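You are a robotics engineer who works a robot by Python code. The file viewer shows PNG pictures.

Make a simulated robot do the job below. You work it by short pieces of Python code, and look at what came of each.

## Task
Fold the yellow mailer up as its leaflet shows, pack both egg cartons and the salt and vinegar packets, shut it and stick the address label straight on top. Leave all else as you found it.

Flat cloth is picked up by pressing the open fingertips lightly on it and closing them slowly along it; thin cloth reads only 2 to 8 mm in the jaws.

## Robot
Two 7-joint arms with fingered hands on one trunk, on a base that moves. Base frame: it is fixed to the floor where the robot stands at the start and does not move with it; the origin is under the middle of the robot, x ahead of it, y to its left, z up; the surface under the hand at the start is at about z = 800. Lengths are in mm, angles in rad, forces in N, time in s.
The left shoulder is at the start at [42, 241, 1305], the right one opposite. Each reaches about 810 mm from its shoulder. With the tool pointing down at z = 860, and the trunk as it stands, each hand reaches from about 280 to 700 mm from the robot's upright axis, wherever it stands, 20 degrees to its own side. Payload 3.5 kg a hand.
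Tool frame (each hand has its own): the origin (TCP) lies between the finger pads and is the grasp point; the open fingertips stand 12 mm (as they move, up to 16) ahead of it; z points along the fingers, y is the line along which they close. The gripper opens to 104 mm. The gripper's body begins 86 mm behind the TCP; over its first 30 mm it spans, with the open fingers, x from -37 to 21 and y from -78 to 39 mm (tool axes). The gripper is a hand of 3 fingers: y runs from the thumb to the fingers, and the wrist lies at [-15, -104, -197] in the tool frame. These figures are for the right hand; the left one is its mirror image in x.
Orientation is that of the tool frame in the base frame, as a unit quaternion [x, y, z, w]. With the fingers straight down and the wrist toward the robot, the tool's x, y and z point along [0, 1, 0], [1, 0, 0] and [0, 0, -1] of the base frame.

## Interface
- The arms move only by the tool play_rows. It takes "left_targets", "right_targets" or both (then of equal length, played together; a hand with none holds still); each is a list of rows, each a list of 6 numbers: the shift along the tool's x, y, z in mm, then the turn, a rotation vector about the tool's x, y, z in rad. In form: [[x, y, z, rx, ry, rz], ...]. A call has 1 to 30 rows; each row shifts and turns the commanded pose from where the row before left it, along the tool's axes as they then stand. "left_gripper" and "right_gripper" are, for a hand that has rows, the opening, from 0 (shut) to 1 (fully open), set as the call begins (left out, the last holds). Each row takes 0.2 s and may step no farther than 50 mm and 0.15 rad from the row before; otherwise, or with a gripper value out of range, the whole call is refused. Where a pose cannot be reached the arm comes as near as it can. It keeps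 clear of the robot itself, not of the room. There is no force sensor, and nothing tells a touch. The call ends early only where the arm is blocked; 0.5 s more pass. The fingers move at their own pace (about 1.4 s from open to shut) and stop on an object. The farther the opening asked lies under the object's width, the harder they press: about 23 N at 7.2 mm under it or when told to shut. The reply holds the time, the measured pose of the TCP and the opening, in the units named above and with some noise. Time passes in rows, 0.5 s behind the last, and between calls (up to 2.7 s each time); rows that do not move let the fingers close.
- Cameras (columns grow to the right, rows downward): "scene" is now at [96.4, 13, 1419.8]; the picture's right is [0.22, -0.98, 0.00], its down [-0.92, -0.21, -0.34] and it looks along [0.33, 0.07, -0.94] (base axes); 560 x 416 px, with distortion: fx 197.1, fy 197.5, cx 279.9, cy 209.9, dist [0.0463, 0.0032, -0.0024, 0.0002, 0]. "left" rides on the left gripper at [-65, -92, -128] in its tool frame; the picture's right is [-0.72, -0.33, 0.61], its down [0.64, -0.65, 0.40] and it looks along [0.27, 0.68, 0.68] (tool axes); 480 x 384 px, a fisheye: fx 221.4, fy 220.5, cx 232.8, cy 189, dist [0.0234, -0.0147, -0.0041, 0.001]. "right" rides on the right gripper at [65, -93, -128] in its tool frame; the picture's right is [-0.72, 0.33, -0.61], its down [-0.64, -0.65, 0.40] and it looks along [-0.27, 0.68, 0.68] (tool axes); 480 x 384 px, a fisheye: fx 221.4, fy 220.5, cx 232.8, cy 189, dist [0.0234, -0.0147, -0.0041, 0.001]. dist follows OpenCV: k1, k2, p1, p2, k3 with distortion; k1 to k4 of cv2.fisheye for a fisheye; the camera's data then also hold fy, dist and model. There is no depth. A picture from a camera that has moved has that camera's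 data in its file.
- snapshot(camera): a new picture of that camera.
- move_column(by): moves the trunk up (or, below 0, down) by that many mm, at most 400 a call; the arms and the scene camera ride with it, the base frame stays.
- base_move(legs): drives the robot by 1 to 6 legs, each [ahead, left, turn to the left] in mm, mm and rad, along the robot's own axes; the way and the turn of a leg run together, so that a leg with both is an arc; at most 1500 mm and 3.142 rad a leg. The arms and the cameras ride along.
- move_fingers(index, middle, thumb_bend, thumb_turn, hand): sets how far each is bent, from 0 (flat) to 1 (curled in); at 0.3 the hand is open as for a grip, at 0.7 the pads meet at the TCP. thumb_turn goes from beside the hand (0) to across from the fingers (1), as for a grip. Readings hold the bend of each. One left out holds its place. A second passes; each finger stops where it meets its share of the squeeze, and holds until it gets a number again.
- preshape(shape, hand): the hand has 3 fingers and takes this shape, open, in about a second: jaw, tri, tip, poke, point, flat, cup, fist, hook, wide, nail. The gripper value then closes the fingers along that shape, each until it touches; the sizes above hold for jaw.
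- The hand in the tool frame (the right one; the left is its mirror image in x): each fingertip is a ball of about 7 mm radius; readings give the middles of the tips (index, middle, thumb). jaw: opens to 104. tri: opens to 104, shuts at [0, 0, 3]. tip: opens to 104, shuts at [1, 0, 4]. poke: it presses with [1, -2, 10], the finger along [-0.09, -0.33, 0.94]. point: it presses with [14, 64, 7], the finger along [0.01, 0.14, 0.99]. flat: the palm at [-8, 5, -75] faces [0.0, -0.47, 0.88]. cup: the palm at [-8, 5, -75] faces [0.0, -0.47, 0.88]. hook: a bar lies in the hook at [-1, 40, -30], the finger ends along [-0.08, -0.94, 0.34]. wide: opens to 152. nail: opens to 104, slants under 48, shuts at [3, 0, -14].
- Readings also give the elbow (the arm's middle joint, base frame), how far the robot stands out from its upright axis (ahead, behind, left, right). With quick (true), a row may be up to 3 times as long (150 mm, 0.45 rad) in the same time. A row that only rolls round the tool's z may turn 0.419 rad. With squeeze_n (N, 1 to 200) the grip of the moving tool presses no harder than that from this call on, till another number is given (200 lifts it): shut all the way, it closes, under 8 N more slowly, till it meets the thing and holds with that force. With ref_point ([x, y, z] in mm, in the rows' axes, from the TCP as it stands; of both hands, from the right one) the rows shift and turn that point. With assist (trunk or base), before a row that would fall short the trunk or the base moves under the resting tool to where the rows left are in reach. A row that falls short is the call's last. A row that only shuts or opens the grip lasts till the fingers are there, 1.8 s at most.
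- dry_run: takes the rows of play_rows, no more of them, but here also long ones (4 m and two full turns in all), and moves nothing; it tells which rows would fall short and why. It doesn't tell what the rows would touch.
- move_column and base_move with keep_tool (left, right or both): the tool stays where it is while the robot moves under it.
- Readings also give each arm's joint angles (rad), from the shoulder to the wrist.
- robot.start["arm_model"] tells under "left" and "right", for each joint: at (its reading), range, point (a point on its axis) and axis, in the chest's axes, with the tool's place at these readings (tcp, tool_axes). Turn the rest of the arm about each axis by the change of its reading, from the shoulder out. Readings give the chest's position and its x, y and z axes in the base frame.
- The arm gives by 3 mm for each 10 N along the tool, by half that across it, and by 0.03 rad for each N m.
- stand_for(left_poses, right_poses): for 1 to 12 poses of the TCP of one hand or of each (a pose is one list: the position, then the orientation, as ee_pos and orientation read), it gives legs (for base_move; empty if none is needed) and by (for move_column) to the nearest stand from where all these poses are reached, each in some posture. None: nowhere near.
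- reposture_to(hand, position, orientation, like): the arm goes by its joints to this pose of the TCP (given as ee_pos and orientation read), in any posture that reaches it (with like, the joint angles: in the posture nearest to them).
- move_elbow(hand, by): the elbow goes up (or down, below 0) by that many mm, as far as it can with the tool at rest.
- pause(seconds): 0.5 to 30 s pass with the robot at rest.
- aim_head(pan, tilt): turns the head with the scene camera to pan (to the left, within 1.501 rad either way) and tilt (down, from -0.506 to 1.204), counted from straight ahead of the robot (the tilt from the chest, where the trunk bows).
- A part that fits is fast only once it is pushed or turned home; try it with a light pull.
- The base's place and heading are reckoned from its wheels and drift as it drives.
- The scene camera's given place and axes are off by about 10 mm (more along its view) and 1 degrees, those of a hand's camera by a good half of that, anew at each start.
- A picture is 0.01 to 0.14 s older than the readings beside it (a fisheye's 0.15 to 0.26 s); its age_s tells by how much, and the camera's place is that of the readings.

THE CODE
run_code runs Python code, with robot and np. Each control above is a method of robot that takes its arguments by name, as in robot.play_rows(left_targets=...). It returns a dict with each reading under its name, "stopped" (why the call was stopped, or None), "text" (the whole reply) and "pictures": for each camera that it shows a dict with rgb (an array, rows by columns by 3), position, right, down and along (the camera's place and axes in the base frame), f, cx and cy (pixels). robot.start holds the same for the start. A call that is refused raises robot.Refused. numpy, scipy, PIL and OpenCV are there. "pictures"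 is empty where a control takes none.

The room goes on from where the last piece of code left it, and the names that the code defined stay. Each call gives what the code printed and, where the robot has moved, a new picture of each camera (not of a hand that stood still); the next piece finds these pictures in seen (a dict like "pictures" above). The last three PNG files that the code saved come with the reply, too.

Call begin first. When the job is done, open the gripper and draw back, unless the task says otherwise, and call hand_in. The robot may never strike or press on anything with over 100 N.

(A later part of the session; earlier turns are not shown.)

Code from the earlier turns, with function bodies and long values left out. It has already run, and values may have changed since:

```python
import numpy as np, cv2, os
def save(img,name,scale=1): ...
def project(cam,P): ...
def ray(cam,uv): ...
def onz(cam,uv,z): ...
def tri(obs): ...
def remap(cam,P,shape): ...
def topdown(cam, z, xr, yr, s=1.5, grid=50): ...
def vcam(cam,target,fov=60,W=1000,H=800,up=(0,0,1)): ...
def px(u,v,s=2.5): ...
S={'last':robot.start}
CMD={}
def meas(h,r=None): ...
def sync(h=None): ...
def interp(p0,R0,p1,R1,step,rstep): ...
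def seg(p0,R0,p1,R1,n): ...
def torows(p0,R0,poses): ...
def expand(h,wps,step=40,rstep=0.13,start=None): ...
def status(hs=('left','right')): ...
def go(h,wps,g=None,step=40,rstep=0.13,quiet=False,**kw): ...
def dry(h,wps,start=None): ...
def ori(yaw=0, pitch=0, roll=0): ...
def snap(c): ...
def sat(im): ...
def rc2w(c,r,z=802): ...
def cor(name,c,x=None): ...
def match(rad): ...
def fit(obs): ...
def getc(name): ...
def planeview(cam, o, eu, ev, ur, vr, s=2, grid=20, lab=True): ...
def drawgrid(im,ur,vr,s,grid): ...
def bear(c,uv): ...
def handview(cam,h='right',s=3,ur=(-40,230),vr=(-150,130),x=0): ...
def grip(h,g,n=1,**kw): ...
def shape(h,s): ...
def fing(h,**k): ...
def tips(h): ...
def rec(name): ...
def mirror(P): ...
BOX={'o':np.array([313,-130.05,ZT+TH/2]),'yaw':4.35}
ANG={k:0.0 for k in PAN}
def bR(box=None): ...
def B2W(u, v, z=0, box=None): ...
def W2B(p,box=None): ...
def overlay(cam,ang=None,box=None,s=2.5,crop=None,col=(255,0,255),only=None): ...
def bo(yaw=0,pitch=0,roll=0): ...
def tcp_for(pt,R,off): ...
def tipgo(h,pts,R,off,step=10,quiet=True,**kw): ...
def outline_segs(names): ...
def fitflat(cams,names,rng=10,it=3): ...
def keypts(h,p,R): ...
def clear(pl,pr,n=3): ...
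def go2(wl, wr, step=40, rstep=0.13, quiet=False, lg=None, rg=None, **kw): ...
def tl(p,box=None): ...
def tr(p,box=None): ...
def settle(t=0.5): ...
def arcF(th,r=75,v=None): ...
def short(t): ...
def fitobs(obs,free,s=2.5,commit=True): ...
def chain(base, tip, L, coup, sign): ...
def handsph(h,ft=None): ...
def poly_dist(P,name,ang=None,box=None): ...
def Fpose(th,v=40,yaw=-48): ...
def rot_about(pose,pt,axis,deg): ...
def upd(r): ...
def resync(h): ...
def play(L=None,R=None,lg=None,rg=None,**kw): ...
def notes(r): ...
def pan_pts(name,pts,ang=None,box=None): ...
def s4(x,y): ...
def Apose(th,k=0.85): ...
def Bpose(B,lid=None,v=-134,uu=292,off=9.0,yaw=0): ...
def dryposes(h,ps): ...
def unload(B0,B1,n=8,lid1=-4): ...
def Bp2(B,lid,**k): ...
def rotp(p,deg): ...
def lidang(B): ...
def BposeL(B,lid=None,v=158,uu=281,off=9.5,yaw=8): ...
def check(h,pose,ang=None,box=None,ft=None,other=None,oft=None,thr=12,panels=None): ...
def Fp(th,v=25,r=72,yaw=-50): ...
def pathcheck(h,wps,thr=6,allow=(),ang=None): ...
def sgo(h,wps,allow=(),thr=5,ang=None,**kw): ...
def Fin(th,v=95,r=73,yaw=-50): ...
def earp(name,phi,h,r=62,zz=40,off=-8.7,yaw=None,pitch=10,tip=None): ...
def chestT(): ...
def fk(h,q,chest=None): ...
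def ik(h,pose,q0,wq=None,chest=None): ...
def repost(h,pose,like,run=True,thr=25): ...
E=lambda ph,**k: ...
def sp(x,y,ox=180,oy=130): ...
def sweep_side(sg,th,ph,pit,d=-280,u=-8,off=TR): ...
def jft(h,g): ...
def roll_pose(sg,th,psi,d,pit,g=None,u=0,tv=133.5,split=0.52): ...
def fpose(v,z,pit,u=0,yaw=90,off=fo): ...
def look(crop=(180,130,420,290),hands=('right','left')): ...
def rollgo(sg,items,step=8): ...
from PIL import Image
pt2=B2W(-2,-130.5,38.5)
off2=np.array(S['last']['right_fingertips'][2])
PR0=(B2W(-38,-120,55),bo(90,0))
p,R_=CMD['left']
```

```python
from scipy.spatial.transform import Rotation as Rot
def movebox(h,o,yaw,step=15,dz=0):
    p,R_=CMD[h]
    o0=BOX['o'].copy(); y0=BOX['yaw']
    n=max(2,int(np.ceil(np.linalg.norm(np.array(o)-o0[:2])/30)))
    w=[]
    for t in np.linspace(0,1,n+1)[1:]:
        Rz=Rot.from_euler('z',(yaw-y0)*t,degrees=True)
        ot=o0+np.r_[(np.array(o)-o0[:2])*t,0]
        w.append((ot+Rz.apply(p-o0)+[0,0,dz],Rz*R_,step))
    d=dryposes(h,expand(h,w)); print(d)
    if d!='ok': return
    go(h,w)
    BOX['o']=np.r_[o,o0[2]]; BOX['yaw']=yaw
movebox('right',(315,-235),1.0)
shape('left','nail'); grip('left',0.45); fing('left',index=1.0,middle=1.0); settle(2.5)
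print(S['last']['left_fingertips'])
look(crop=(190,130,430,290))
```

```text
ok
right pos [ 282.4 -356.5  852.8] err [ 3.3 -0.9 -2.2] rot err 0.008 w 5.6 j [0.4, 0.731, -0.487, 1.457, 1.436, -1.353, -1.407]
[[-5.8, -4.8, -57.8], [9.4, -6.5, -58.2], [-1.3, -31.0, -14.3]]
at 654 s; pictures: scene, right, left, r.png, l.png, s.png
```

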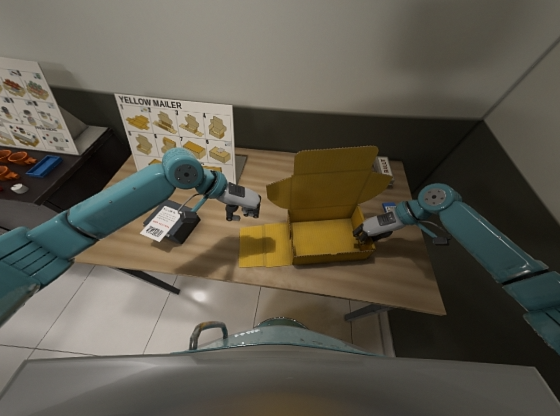

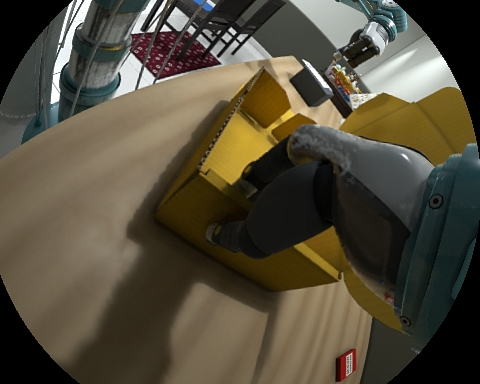

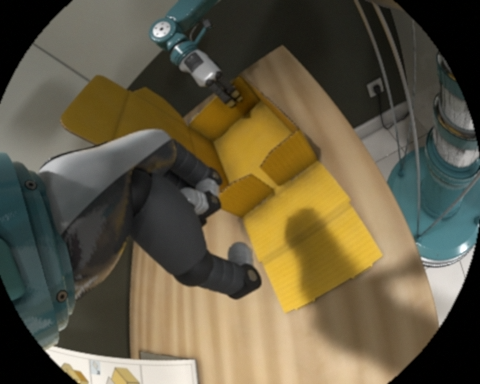

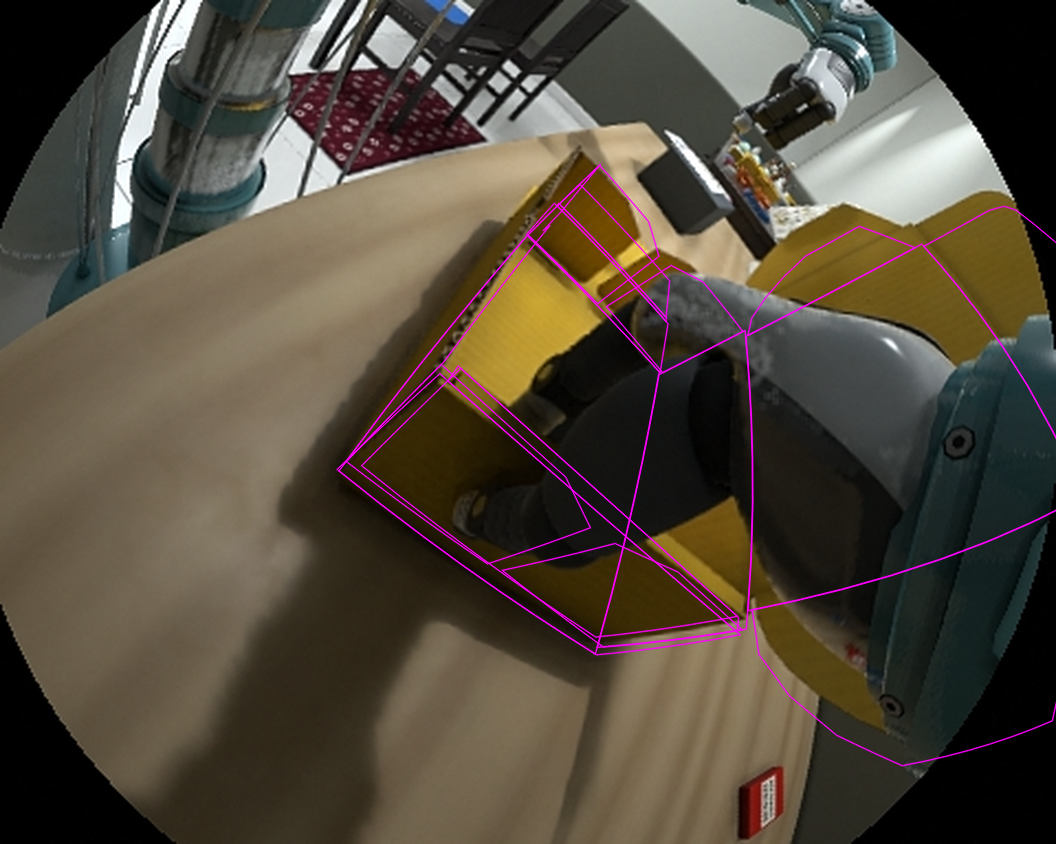

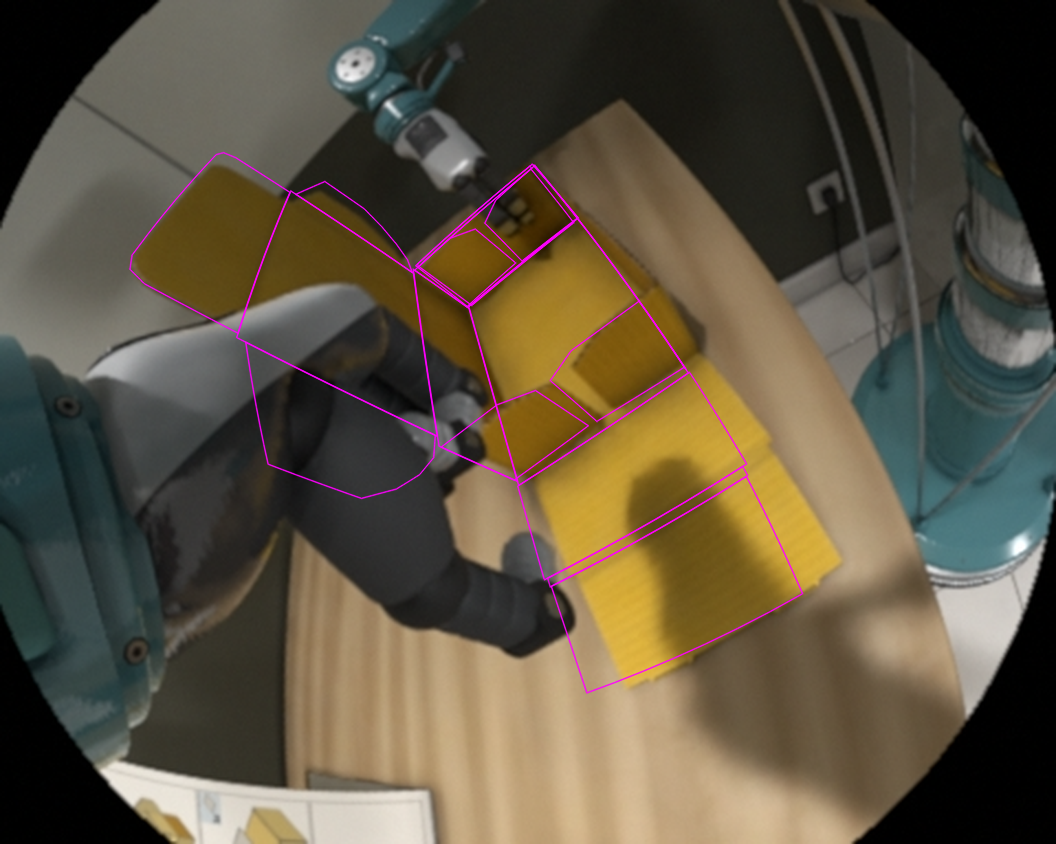

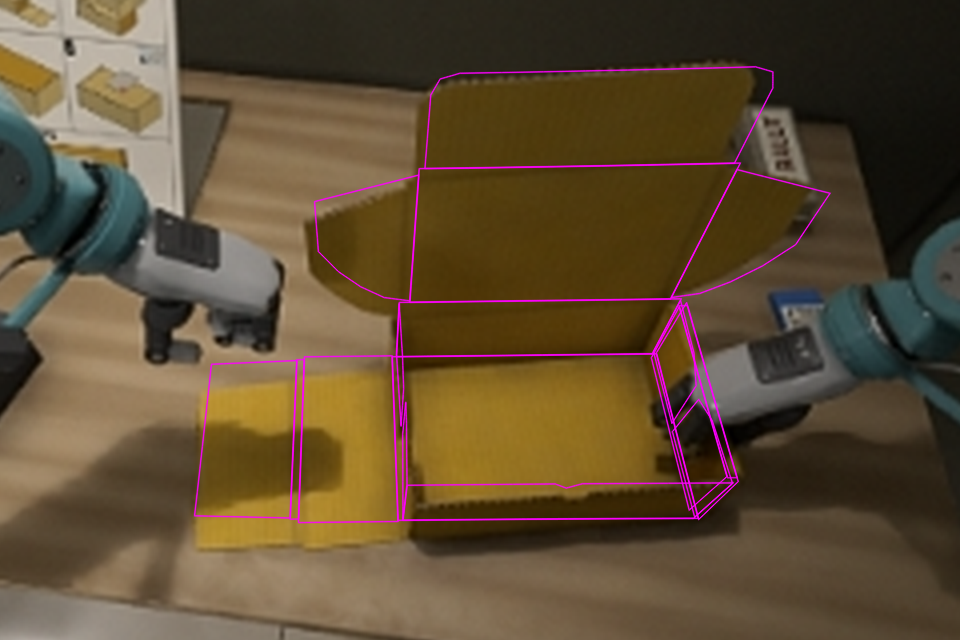

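```python
sc=getc('scene'); lc=getc('left'); rc=getc('right')
obs=[(lc,'IL',(-73,294),(840,563),2.2),(lc,'IL',(73,294),(628,686),2.2),(lc,'SL',(-80,207),(770,438),2.2),(sc,'IL',(-73,294),sp(198,549,190),4),(sc,'IL',(73,294),sp(201,398,190),4),(rc,'F',(-162,120),(581,149),2.2),(lc,'F',(-162,-120),(533,165),2.2)]
fitobs(obs,['x','y','yaw'])
print(W2B(CMD['right'][0]))
hB=B2W(81,0,0); ev=B2W(0,1,0)-B2W(0,0,0)
PR0=CMD['right']
w=[rot_about(PR0,hB,ev,t) for t in (4,8,12,14)]
print(dryposes('right',w))
go('right',w)
ANG['tilt']=14
settle(1.0)
look(crop=(190,130,430,290))
```

```text
{'x': 307.3, 'y': -234.0, 'yaw': 4.9} res [1.3 0.7 0.7 0.5 2.  0.6 0.8]
[ -38.6 -118.8   55. ]
ok
right pos [ 298.9 -354.8  880.7] err [ 3.  -0.6 -1.6] rot err 0.003 w 4.6 j [0.651, 0.627, -0.578, 1.196, 1.456, -1.609, -1.314]
at 657 s; pictures: scene, right, r.png, l.png, s.png
```

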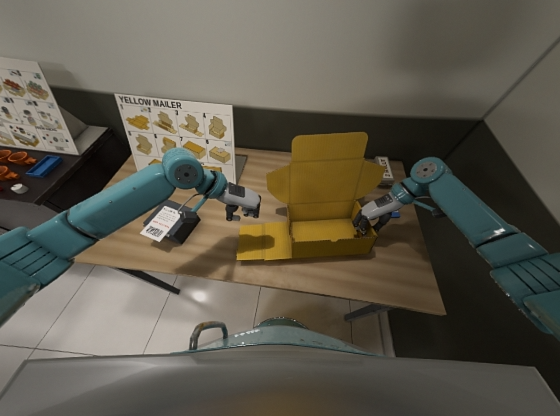

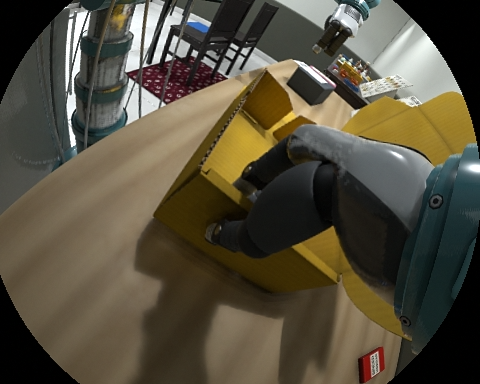

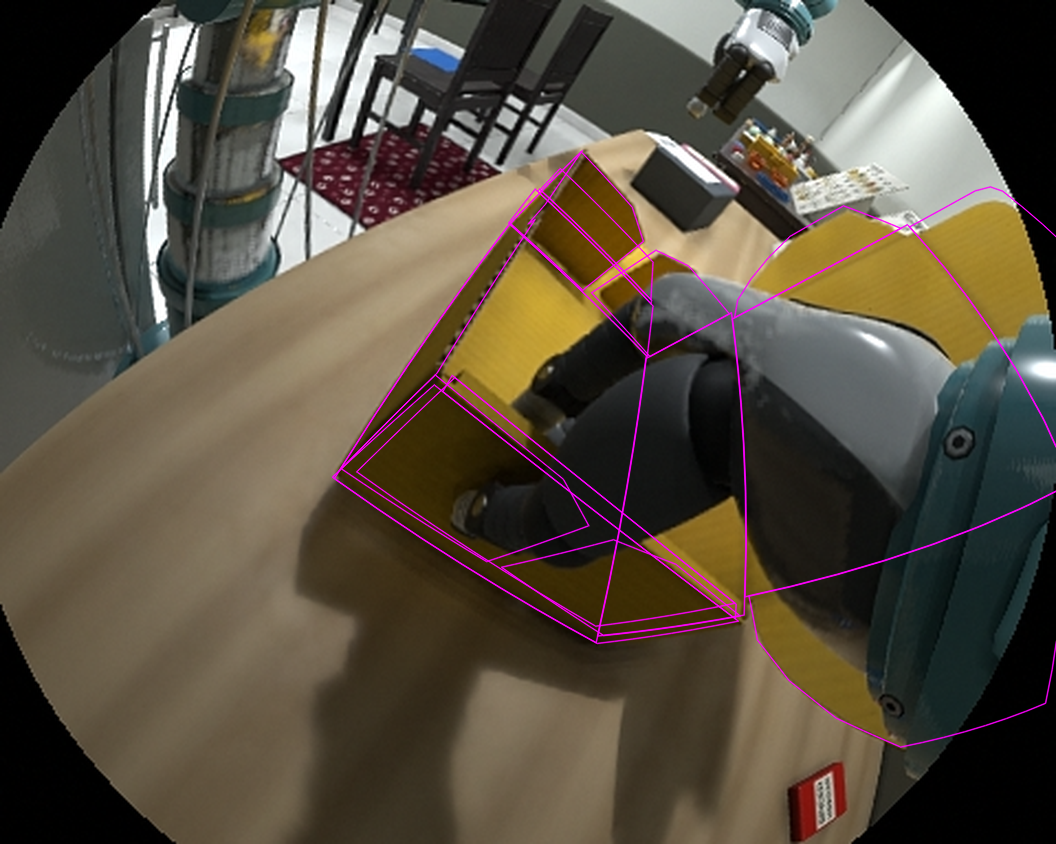

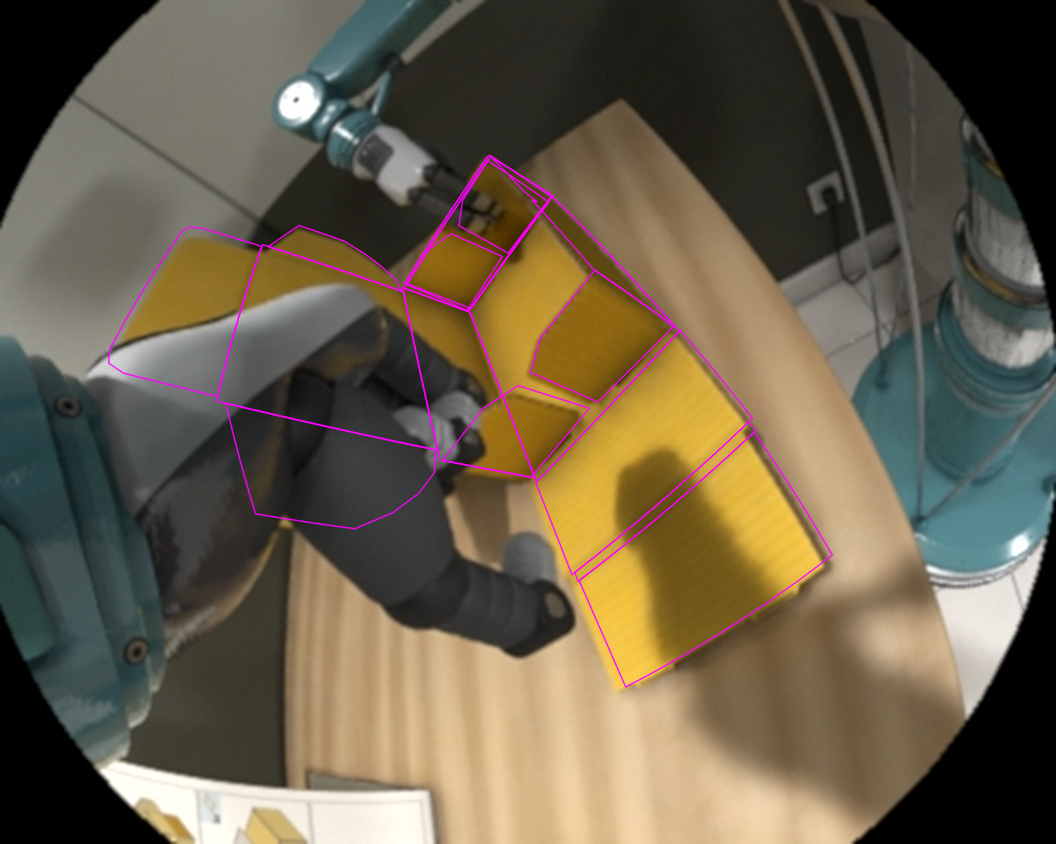

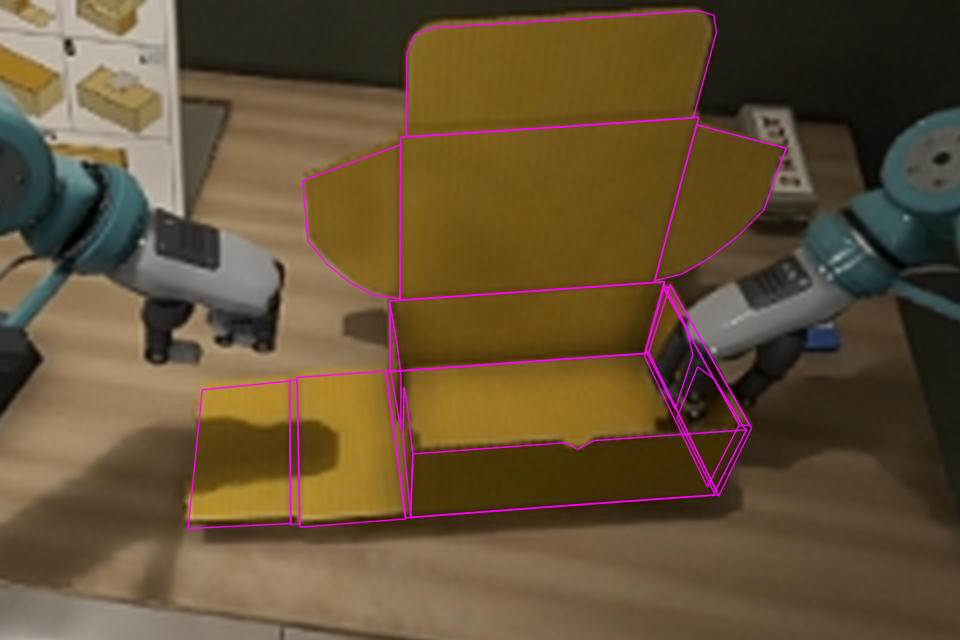

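```python
BOX['yaw']=4.4
TL=np.array([-1.3,-31.0,-14.3])
RL=bo(-90,14)
pts=[B2W(-12,318,80),B2W(-12,318,11),B2W(-12,298,10),B2W(-12,283,10)]
w=[(tcp_for(p,RL,TL),RL,s) for p,s in zip(pts,(35,15,10,8))]
print(pathcheck('left',w,thr=30), dryposes('left',expand('left',w)))
```

```text
{'th3-IL': 5.0, 'th2-table': 1.5, 'idx1-IL': 3.9, 'idx2-IL': 3.9, 'mid1-IL': 6.6, 'mid2-IL': 6.6, 'idx3-IL': 7.8, 'mid3-IL': 10.8, 'th2-IL': 2.3, 'th1-IL': 12.2, 'idx1-bL': 17.3, 'idx2-bL': 17.3, 'mid1-bL': 20.9, 'mid2-bL': 20.9, 'idx1-SL': 23.4, 'idx2-SL': 23.4, 'mid1-SL': 27.0, 'mid2-SL': 27.0} ok
at 657 s; pictures: scene
```

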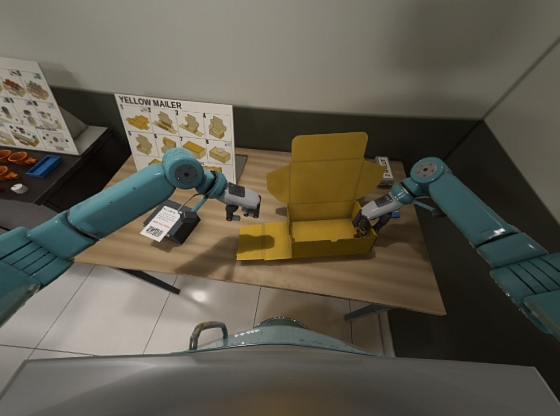

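```python
go('left',w[:2])
look(crop=(190,130,430,290),hands=('left',))
```

```text
left pos [276.8  47.9 806.1] err [ 1.9 -0.9  1.5] rot err 0.002 w 35.6 j [0.482, 0.627, -0.892, 1.36, 1.707, -0.892, -1.435]
at 659 s; pictures: scene, left, l.png, s.png
```

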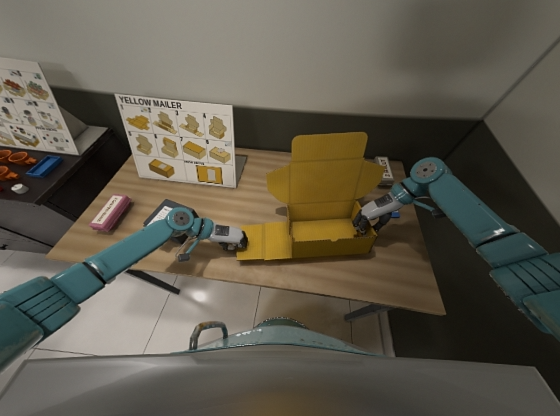

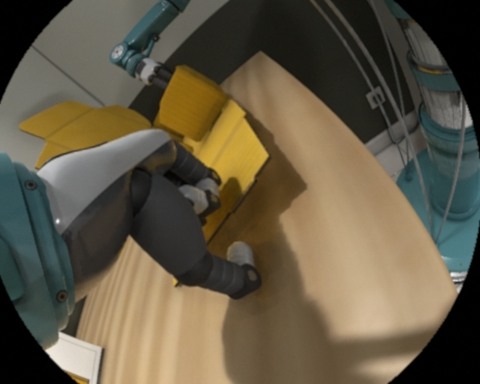

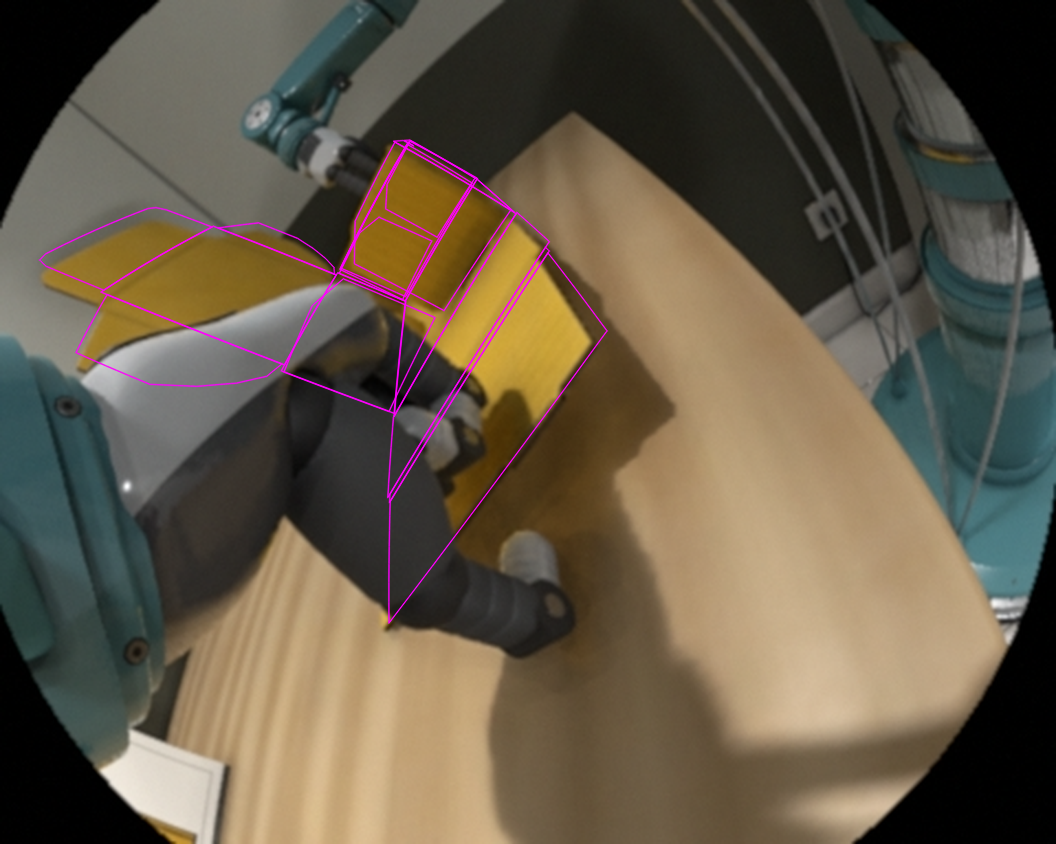

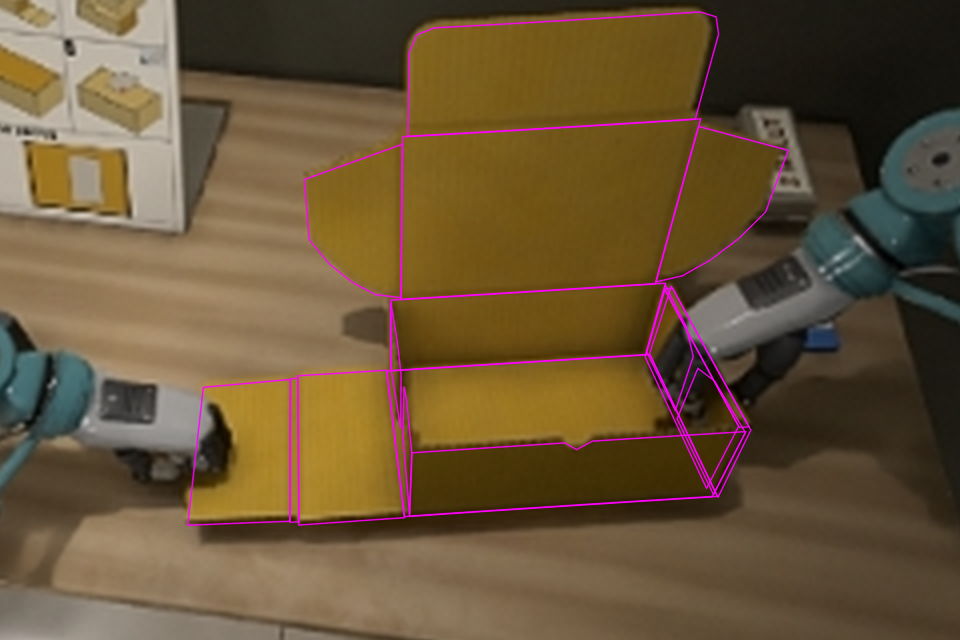

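```python
go('left',w[2:])
go('right',[rot_about(PR0,hB,ev,t) for t in (10,6,2,0)])
ANG['tilt']=0; ANG['SL']=6
grip('right',0.4)
p,R_=CMD['right']
go('right',[(p+[0,0,35],R_,12),(p+[0,0,70],R_,20)])
look(crop=(190,130,430,290))
```

```text
left pos [279.5  12.8 804.7] err [ 2.  -1.1  1.1] rot err 0.002 w 35.6 j [0.508, 0.557, -0.927, 1.353, 1.635, -0.86, -1.36]
right pos [ 281.8 -355.7  852.4] err [ 2.7 -0.1 -2.6] rot err 0.003 w 6.5 j [0.396, 0.73, -0.489, 1.463, 1.429, -1.353, -1.407]
right pos [ 281.1 -357.4  923.5] err [ 2.  -1.8 -1.5] rot err 0.003 w 41.7 j [0.435, 0.813, -0.44, 1.644, 1.487, -1.449, -1.244]
at 664 s; pictures: scene, right, left, r.png, l.png, s.png
```

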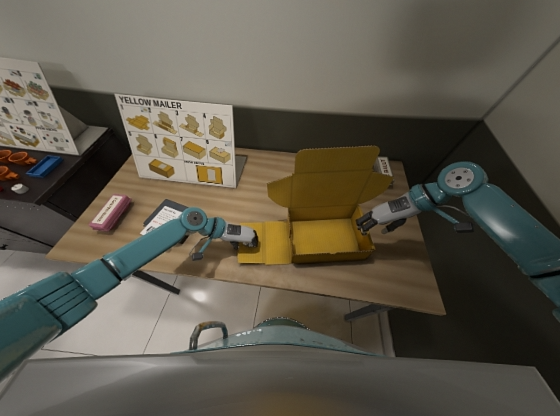

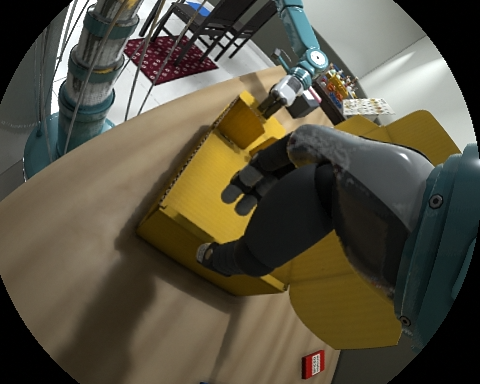

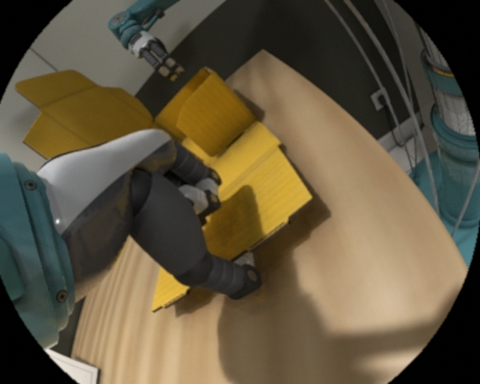

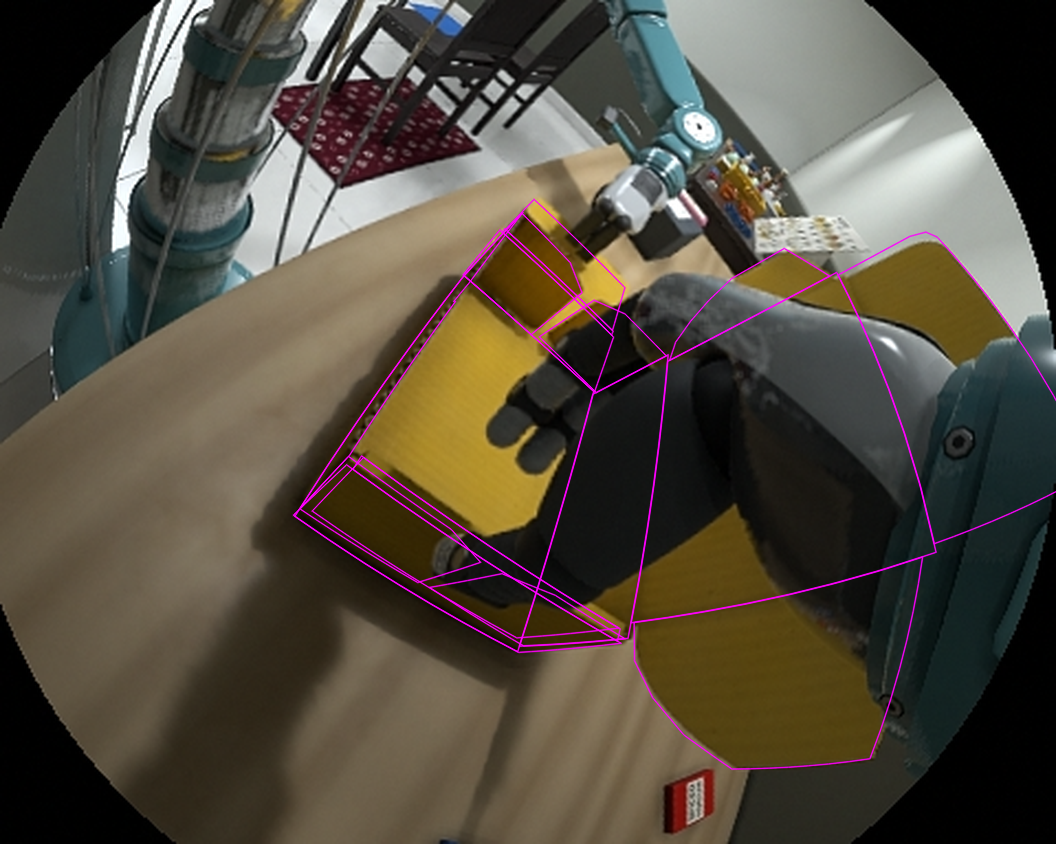

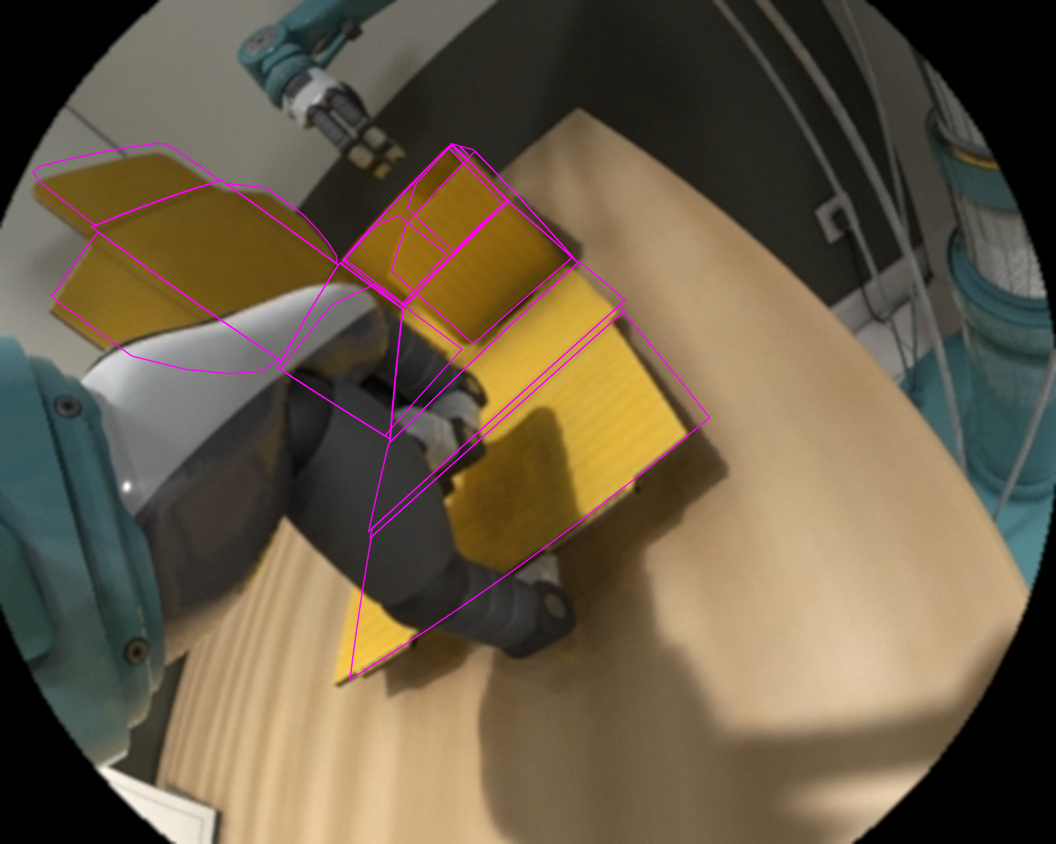

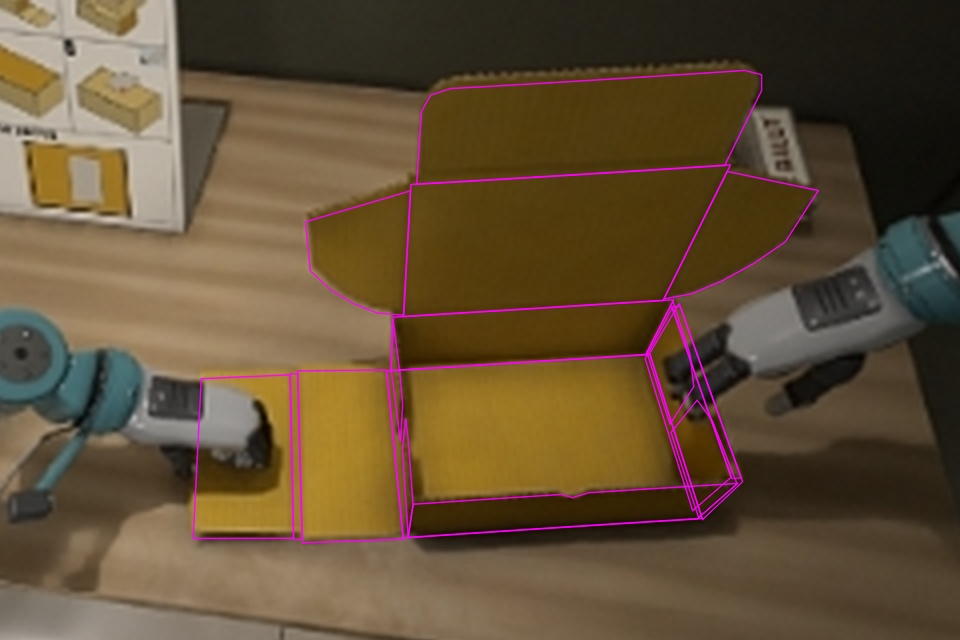

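```python
BOX['o']=BOX['o']+np.array([1.5,0,0]); BOX['yaw']=4.0
RH=(B2W(-5,-40,9.5),bo(82))
print(check('right',RH,ANG,ft=jft('right',0.7),thr=15))
sgo('right',[(B2W(-5,-40,122),bo(82))])
grip('right',0.7)
sgo('right',[(B2W(-5,-40,40),bo(82),20),RH+(7,)],allow=('base','table'))
seq=[(6,2,14),(12,4,15),(20,7,18),(30,10,24),(40,11,30),(50,12,36),(60,13,42),(70,13,48),(80,13,54),(90,13,60),(90,20,64)]
ps=[]
for th,ph,pit in seq:
    P,a,p=sweep_side(1,th,ph,pit,d=279,off=TL)
    ps.append(P)
    c=check('left',P,a,other=CMD['right'],thr=45)
    print(th,ph,pit,W2B(p),{k:v for k,v in c.items() if v<6 or 'disp' in k})
print(dryposes('left',expand('left',[(p,R_,15) for p,R_ in ps])))
```

```text
{'mid3-base': -4.5, 'idx3-base': -4.5, 'th3-base': -3.5, 'idx3-table': -1.7, 'mid2-base': 8.7, 'idx2-base': 9.4}
right pos [ 308.7 -274.7  921.7] err [ 2.1 -0.5 -0.3] rot err 0.007 w 41.9 j [0.531, 0.637, -0.548, 1.655, 1.312, -1.389, -1.011]
right pos [ 309.4 -273.2  813.9] err [2.8 1.  4.4] rot err 0.006 w 69.8 j [0.469, 0.522, -0.599, 1.326, 1.279, -1.21, -1.295]
6 2 14 [ -8.  278.9  14.1] {'th3-IL': -0.2, 'th2-IL': 0.2, 'th2-table': 5.5}
12 4 15 [ -8.  275.9  34.9] {'th3-IL': -0.2, 'th2-IL': 2.3}
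20 7 18 [ -8.  266.8  62.3] {'th3-IL': -0.2}
30 10 24 [ -8.  249.5  91.8] {'th3-IL': -0.2}
40 11 30 [ -8.  229.9 113.6] {'th3-IL': -0.2}
50 12 36 [ -8.  206.6 131.3] {'th3-IL': -0.2}
60 13 42 [ -8.  180.5 144.2] {'th3-IL': -0.2}
70 13 48 [ -8.  154.8 151.9] {'th3-IL': -0.2}
80 13 54 [ -8.  128.2 154.9] {'th3-IL': -0.2}
90 13 60 [ -8.  101.5 153.3] {'th3-IL': -0.2, 'th2-IL': 5.3}
90 20 64 [ -8.   86.3 146.2] {'th2-IL': -1.5, 'th3-IL': -0.5}
ok
at 668 s; pictures: scene, right
```

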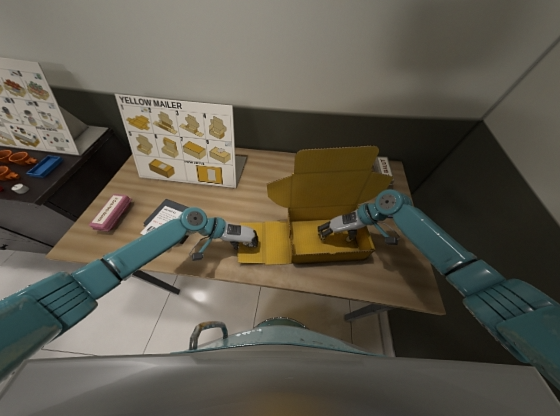

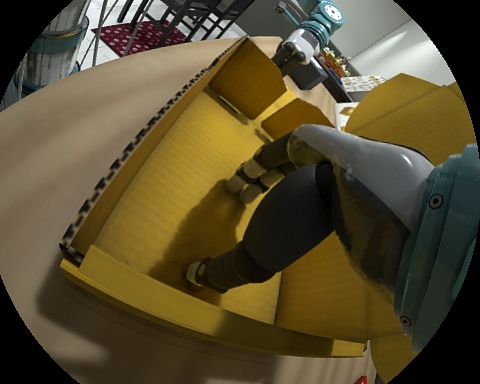

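```python
go('left',[(p,R_,12) for p,R_ in ps[:5]])
go('left',[(p,R_,12) for p,R_ in ps[5:10]])
ANG.update(SL=90,bL=13,IL=13)
look(crop=(190,130,430,290))
```

```text
left pos [290.5 -39.9 916.9] err [ 2.  -0.9  0.1] rot err 0.007 w 36.2 j [0.52, 0.574, -0.822, 1.555, 1.819, -0.881, -1.307]
left pos [ 297.9 -163.5  974.7] err [ 0.9 -2.5  1.7] rot err 0.005 w 35.7 j [0.426, 0.173, -0.625, 1.274, 2.115, -0.993, -1.745]
at 676 s; pictures: scene, left, r.png, l.png, s.png
```

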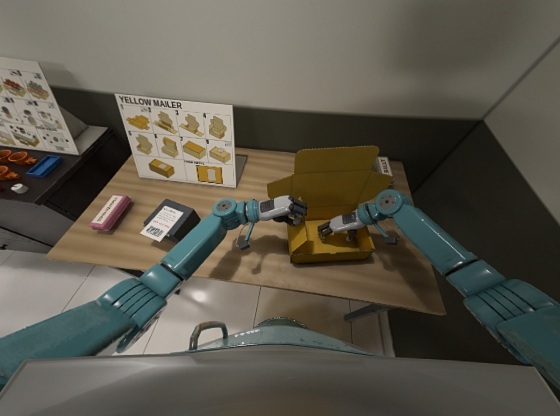

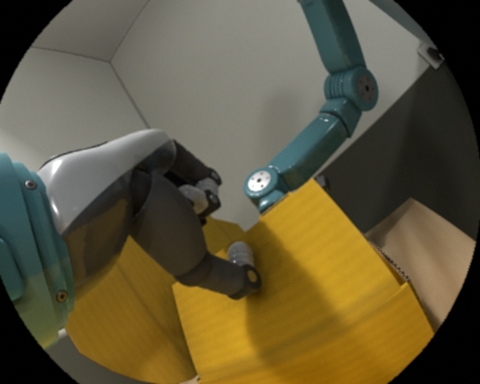

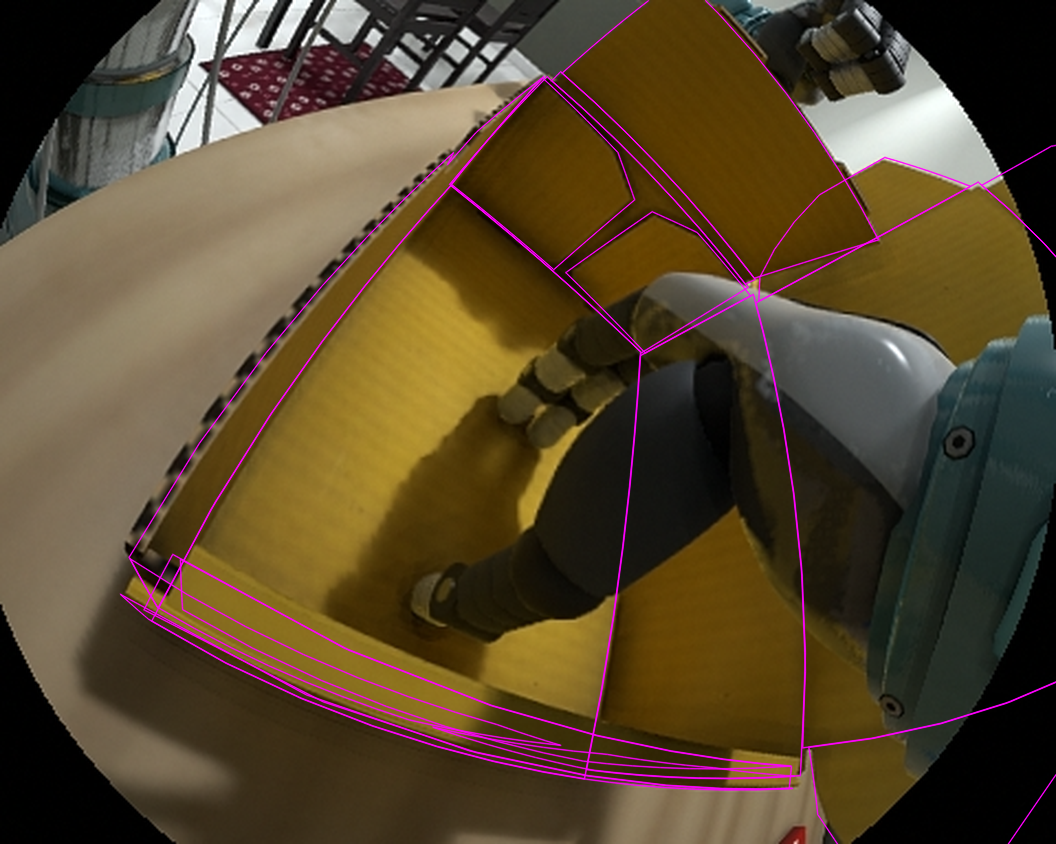

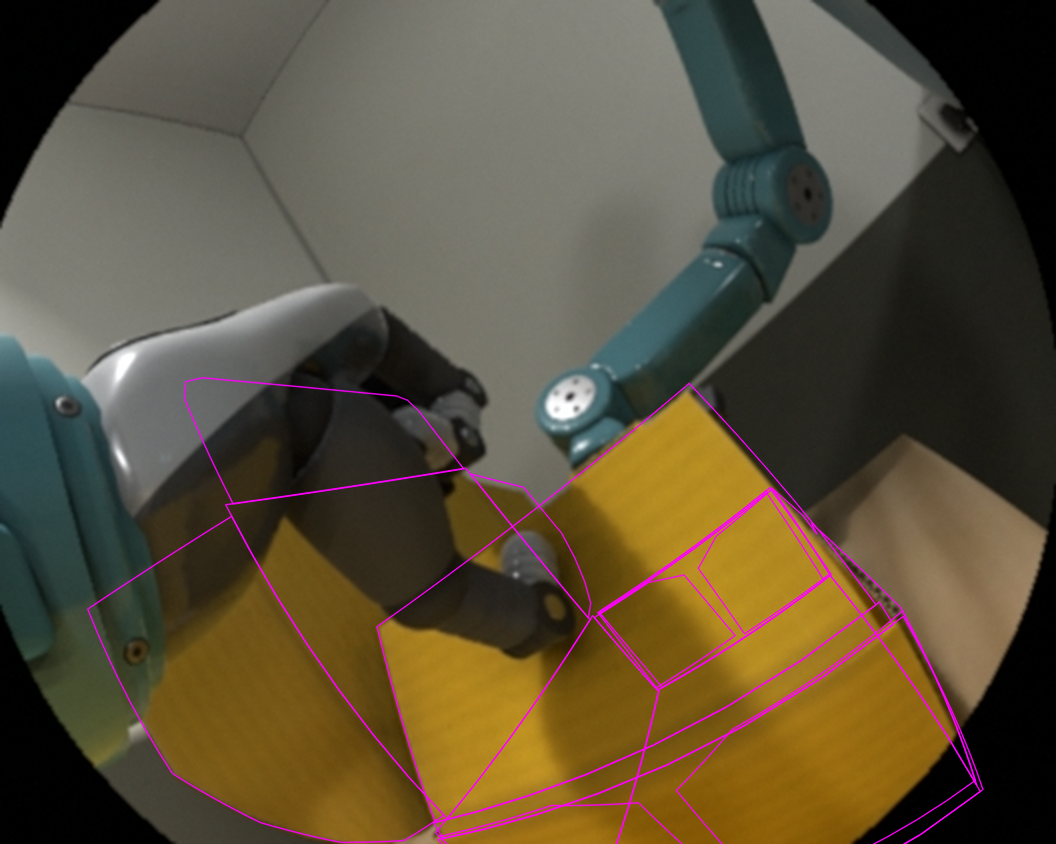

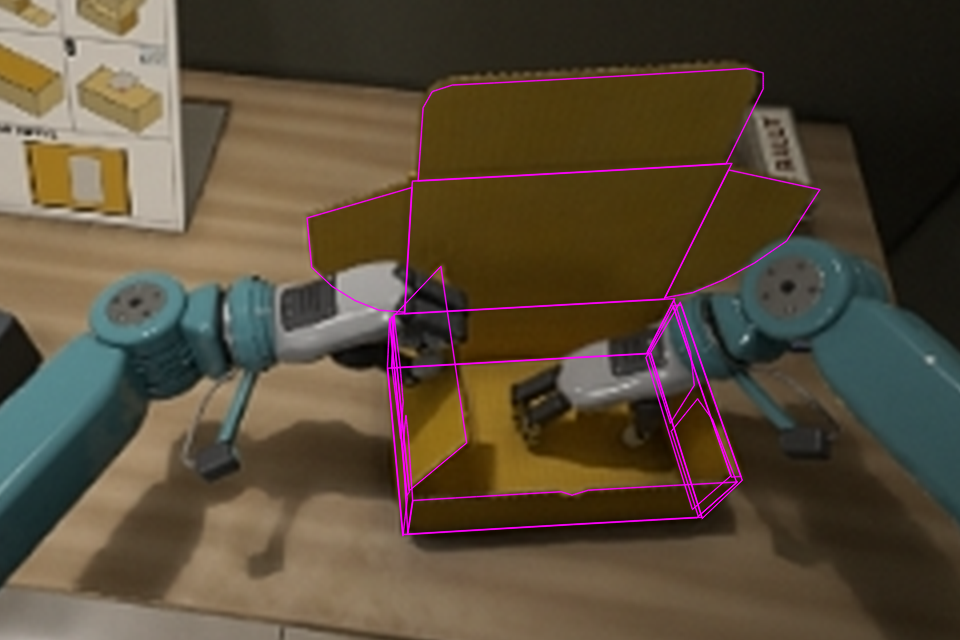

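```python
seq=[(80,10,54),(70,6,48),(60,2,40),(50,0,34),(44,0,30)]
ps=[sweep_side(1,th,ph,pit,d=279,off=TL)[0] for th,ph,pit in seq]
go('left',[(p,R_,15) for p,R_ in ps])
p,R_=CMD['left']
d=B2W(0,np.cos(np.radians(52)),np.sin(np.radians(52)))-B2W(0,0,0)
go('left',[(p+d*25,R_,10),(p+d*55,R_,15)])
ANG.update(SL=47,bL=0,IL=0)
sgo('left',[(B2W(-8,335,165),bo(-90,20))])
shape('left','jaw'); grip('left',1.0,squeeze_n=200); settle(1.0)
look(crop=(190,130,430,290),hands=('left',))
seq=[(43,0,62,22,1.0),(50,4,62,26,1.0),(60,14,60,34,1.0),(70,22,58,42,1.0),(80,24,58,47,1),(90,26,58,48,1),(90,45,57,45,1),(90,60,56,40,0.85),(90,75,56,35,.76),(90,90,56,30,.68),(90,105,55,25,None),(90,120,55,20,None),(90,135,55,14,None),(90,150,55,6,None),(90,162,55,0,None)]
ps=[]
for th,psi,d,pit,g in seq:
    P,g,a,fp,tp,ft=roll_pose(1,th,psi,d,pit,g)
    ps.append(P)
    wr_=P[0]+P[1].apply([15,-104,-197])
    print(th,psi,'g%.2f'%g,'f',fp,'t',tp,'wrist',wr_,check('left',P,a,ft=ft,other=CMD['right'],thr=6), check('right',CMD['right'],a,thr=8,panels=['IL']))
```

```text
left pos [290.1 -29.4 907.1] err [ 2.4 -1.8  1. ] rot err 0.004 w 35.4 j [0.49, 0.574, -0.791, 1.525, 1.834, -0.908, -1.363]
left pos [286.7   5.2 950.6] err [ 1.4 -1.   1.1] rot err 0.003 w 35.4 j [0.49, 0.702, -0.73, 1.667, 1.876, -0.949, -1.278]
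left pos [278.7 100.1 965.9] err [1.2 0.4 0.9] rot err 0.006 w 35.5 j [0.506, 0.937, -0.688, 1.752, 1.902, -1.047, -1.237]
43 0 g1.00 f [  0.  240.9  98.9] t [ -2.5 351.6  55.3] wrist [ 288.7  233.1 1024.2] {'idx2-IL': -8.5, 'idx3-IL': -8.0, 'mid2-IL': -7.1, 'mid3-IL': -6.6} {'idx3-table': -1.8}
50 4 g1.00 f [ -0.  224.9 115.7] t [ -2.5 332.3  64.5] wrist [ 289.3  225.3 1024.9] {'mid2-IL': -8.0, 'mid3-IL': -7.5, 'idx2-IL': -6.3, 'idx3-IL': -5.8} {'idx3-table': -1.8}
60 14 g1.00 f [  0.  192.8 135.1] t [ -2.5 292.   69.4] wrist [ 290.6  206.2 1010.6] {'mid3-IL': -0.2, 'idx3-IL': -0.2, 'mid2-IL': 0.1, 'idx2-IL': 1.9} {'idx3-table': -1.8}
70 22 g1.00 f [ -0.  159.8 144.6] t [ -2.5 248.9  65.7] wrist [292.3 181.3 984.9] {'mid3-IL': -0.2, 'idx3-IL': -0.2} {'idx3-table': -1.8}
80 24 g1.00 f [  0.  132.2 148.4] t [ -2.5 214.1  62.1] wrist [294.1 156.3 966.3] {'mid3-IL': -0.2, 'idx3-IL': -0.2} {'idx3-table': -1.8}
90 26 g1.00 f [  0.  104.5 147. ] t [ -2.5 184.9  59.3] wrist [296.  128.9 960.4] {'mid3-IL': -0.2, 'idx3-IL': -0.2} {'idx3-table': -1.8}
90 45 g1.00 f [ -0.   86.9 137.1] t [ -2.5 171.7  53.6] wrist [297.3 110.3 963.9] {'mid3-IL': -0.2, 'idx3-IL': -0.2} {'idx3-table': -1.8}
90 60 g0.85 f [  0.   76.1 125.7] t [ -2.5 155.9  60. ] wrist [298.7  90.3 979.9] {'mid3-IL': -0.2, 'idx3-IL': -0.2} {'idx3-table': -1.8}
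90 75 g0.76 f [ -0.   67.7 112.4] t [ -2.5 145.3  59.3] wrist [300.   72.4 990.8] {'mid3-IL': -0.2, 'idx3-IL': -0.2} {'idx3-table': -1.8}
90 90 g0.68 f [ 0.  62.9 97.6] t [ -2.5 137.6  55.6] wrist [301.1  56.3 998.5] {'mid3-IL': -0.2, 'idx3-IL': -0.2, 'th3-SL': 5.0} {'idx3-table': -1.8}
90 105 g0.60 f [-0.  63.  82.3] t [ -2.5 133.9  50.4] wrist [ 302.    43.2 1004.3] {'mid3-IL': -0.2, 'idx3-IL': -0.2, 'th3-SL': 1.3, 'hands idx3/idx1': 43.9} {'idx3-table': -1.8}
90 120 g0.55 f [-0.  66.  67.4] t [ -2.5 133.8  43.8] wrist [ 302.8   32.  1008.6] {'mid3-IL': -0.2, 'idx3-IL': -0.2, 'th3-SL': 1.2, 'hands idx3/idx1': 40.4} {'idx3-table': -1.8}
90 135 g0.46 f [ 0.  72.6 53.8] t [ -2.5 133.7  39.6] wrist [ 303.7   18.4 1016.2] {'mid3-IL': -0.2, 'idx3-IL': -0.2, 'th3-SL': 1.1, 'hands mid2/mid1': 38.2} {'idx3-table': -1.8}
90 150 g0.35 f [ 0.  82.4 42.4] t [ -2.5 133.6  38. ] wrist [ 305.1   -1.8 1028.8] {'mid3-IL': -0.2, 'idx3-IL': -0.2, 'th3-SL': 1.0, 'hands mid2/mid1': 40.6} {'idx3-table': -1.8}
90 162 g0.25 f [-0.  92.1 35.4] t [ -2.5 133.5  36.4] wrist [ 306.2  -17.4 1036.4] {'mid3-IL': -0.2, 'idx3-IL': -0.2, 'th3-SL': 0.9, 'hands mid1/mid1': 42.2} {'idx3-table': -1.8}
at 684 s; pictures: scene, left, l.png, s.png
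```

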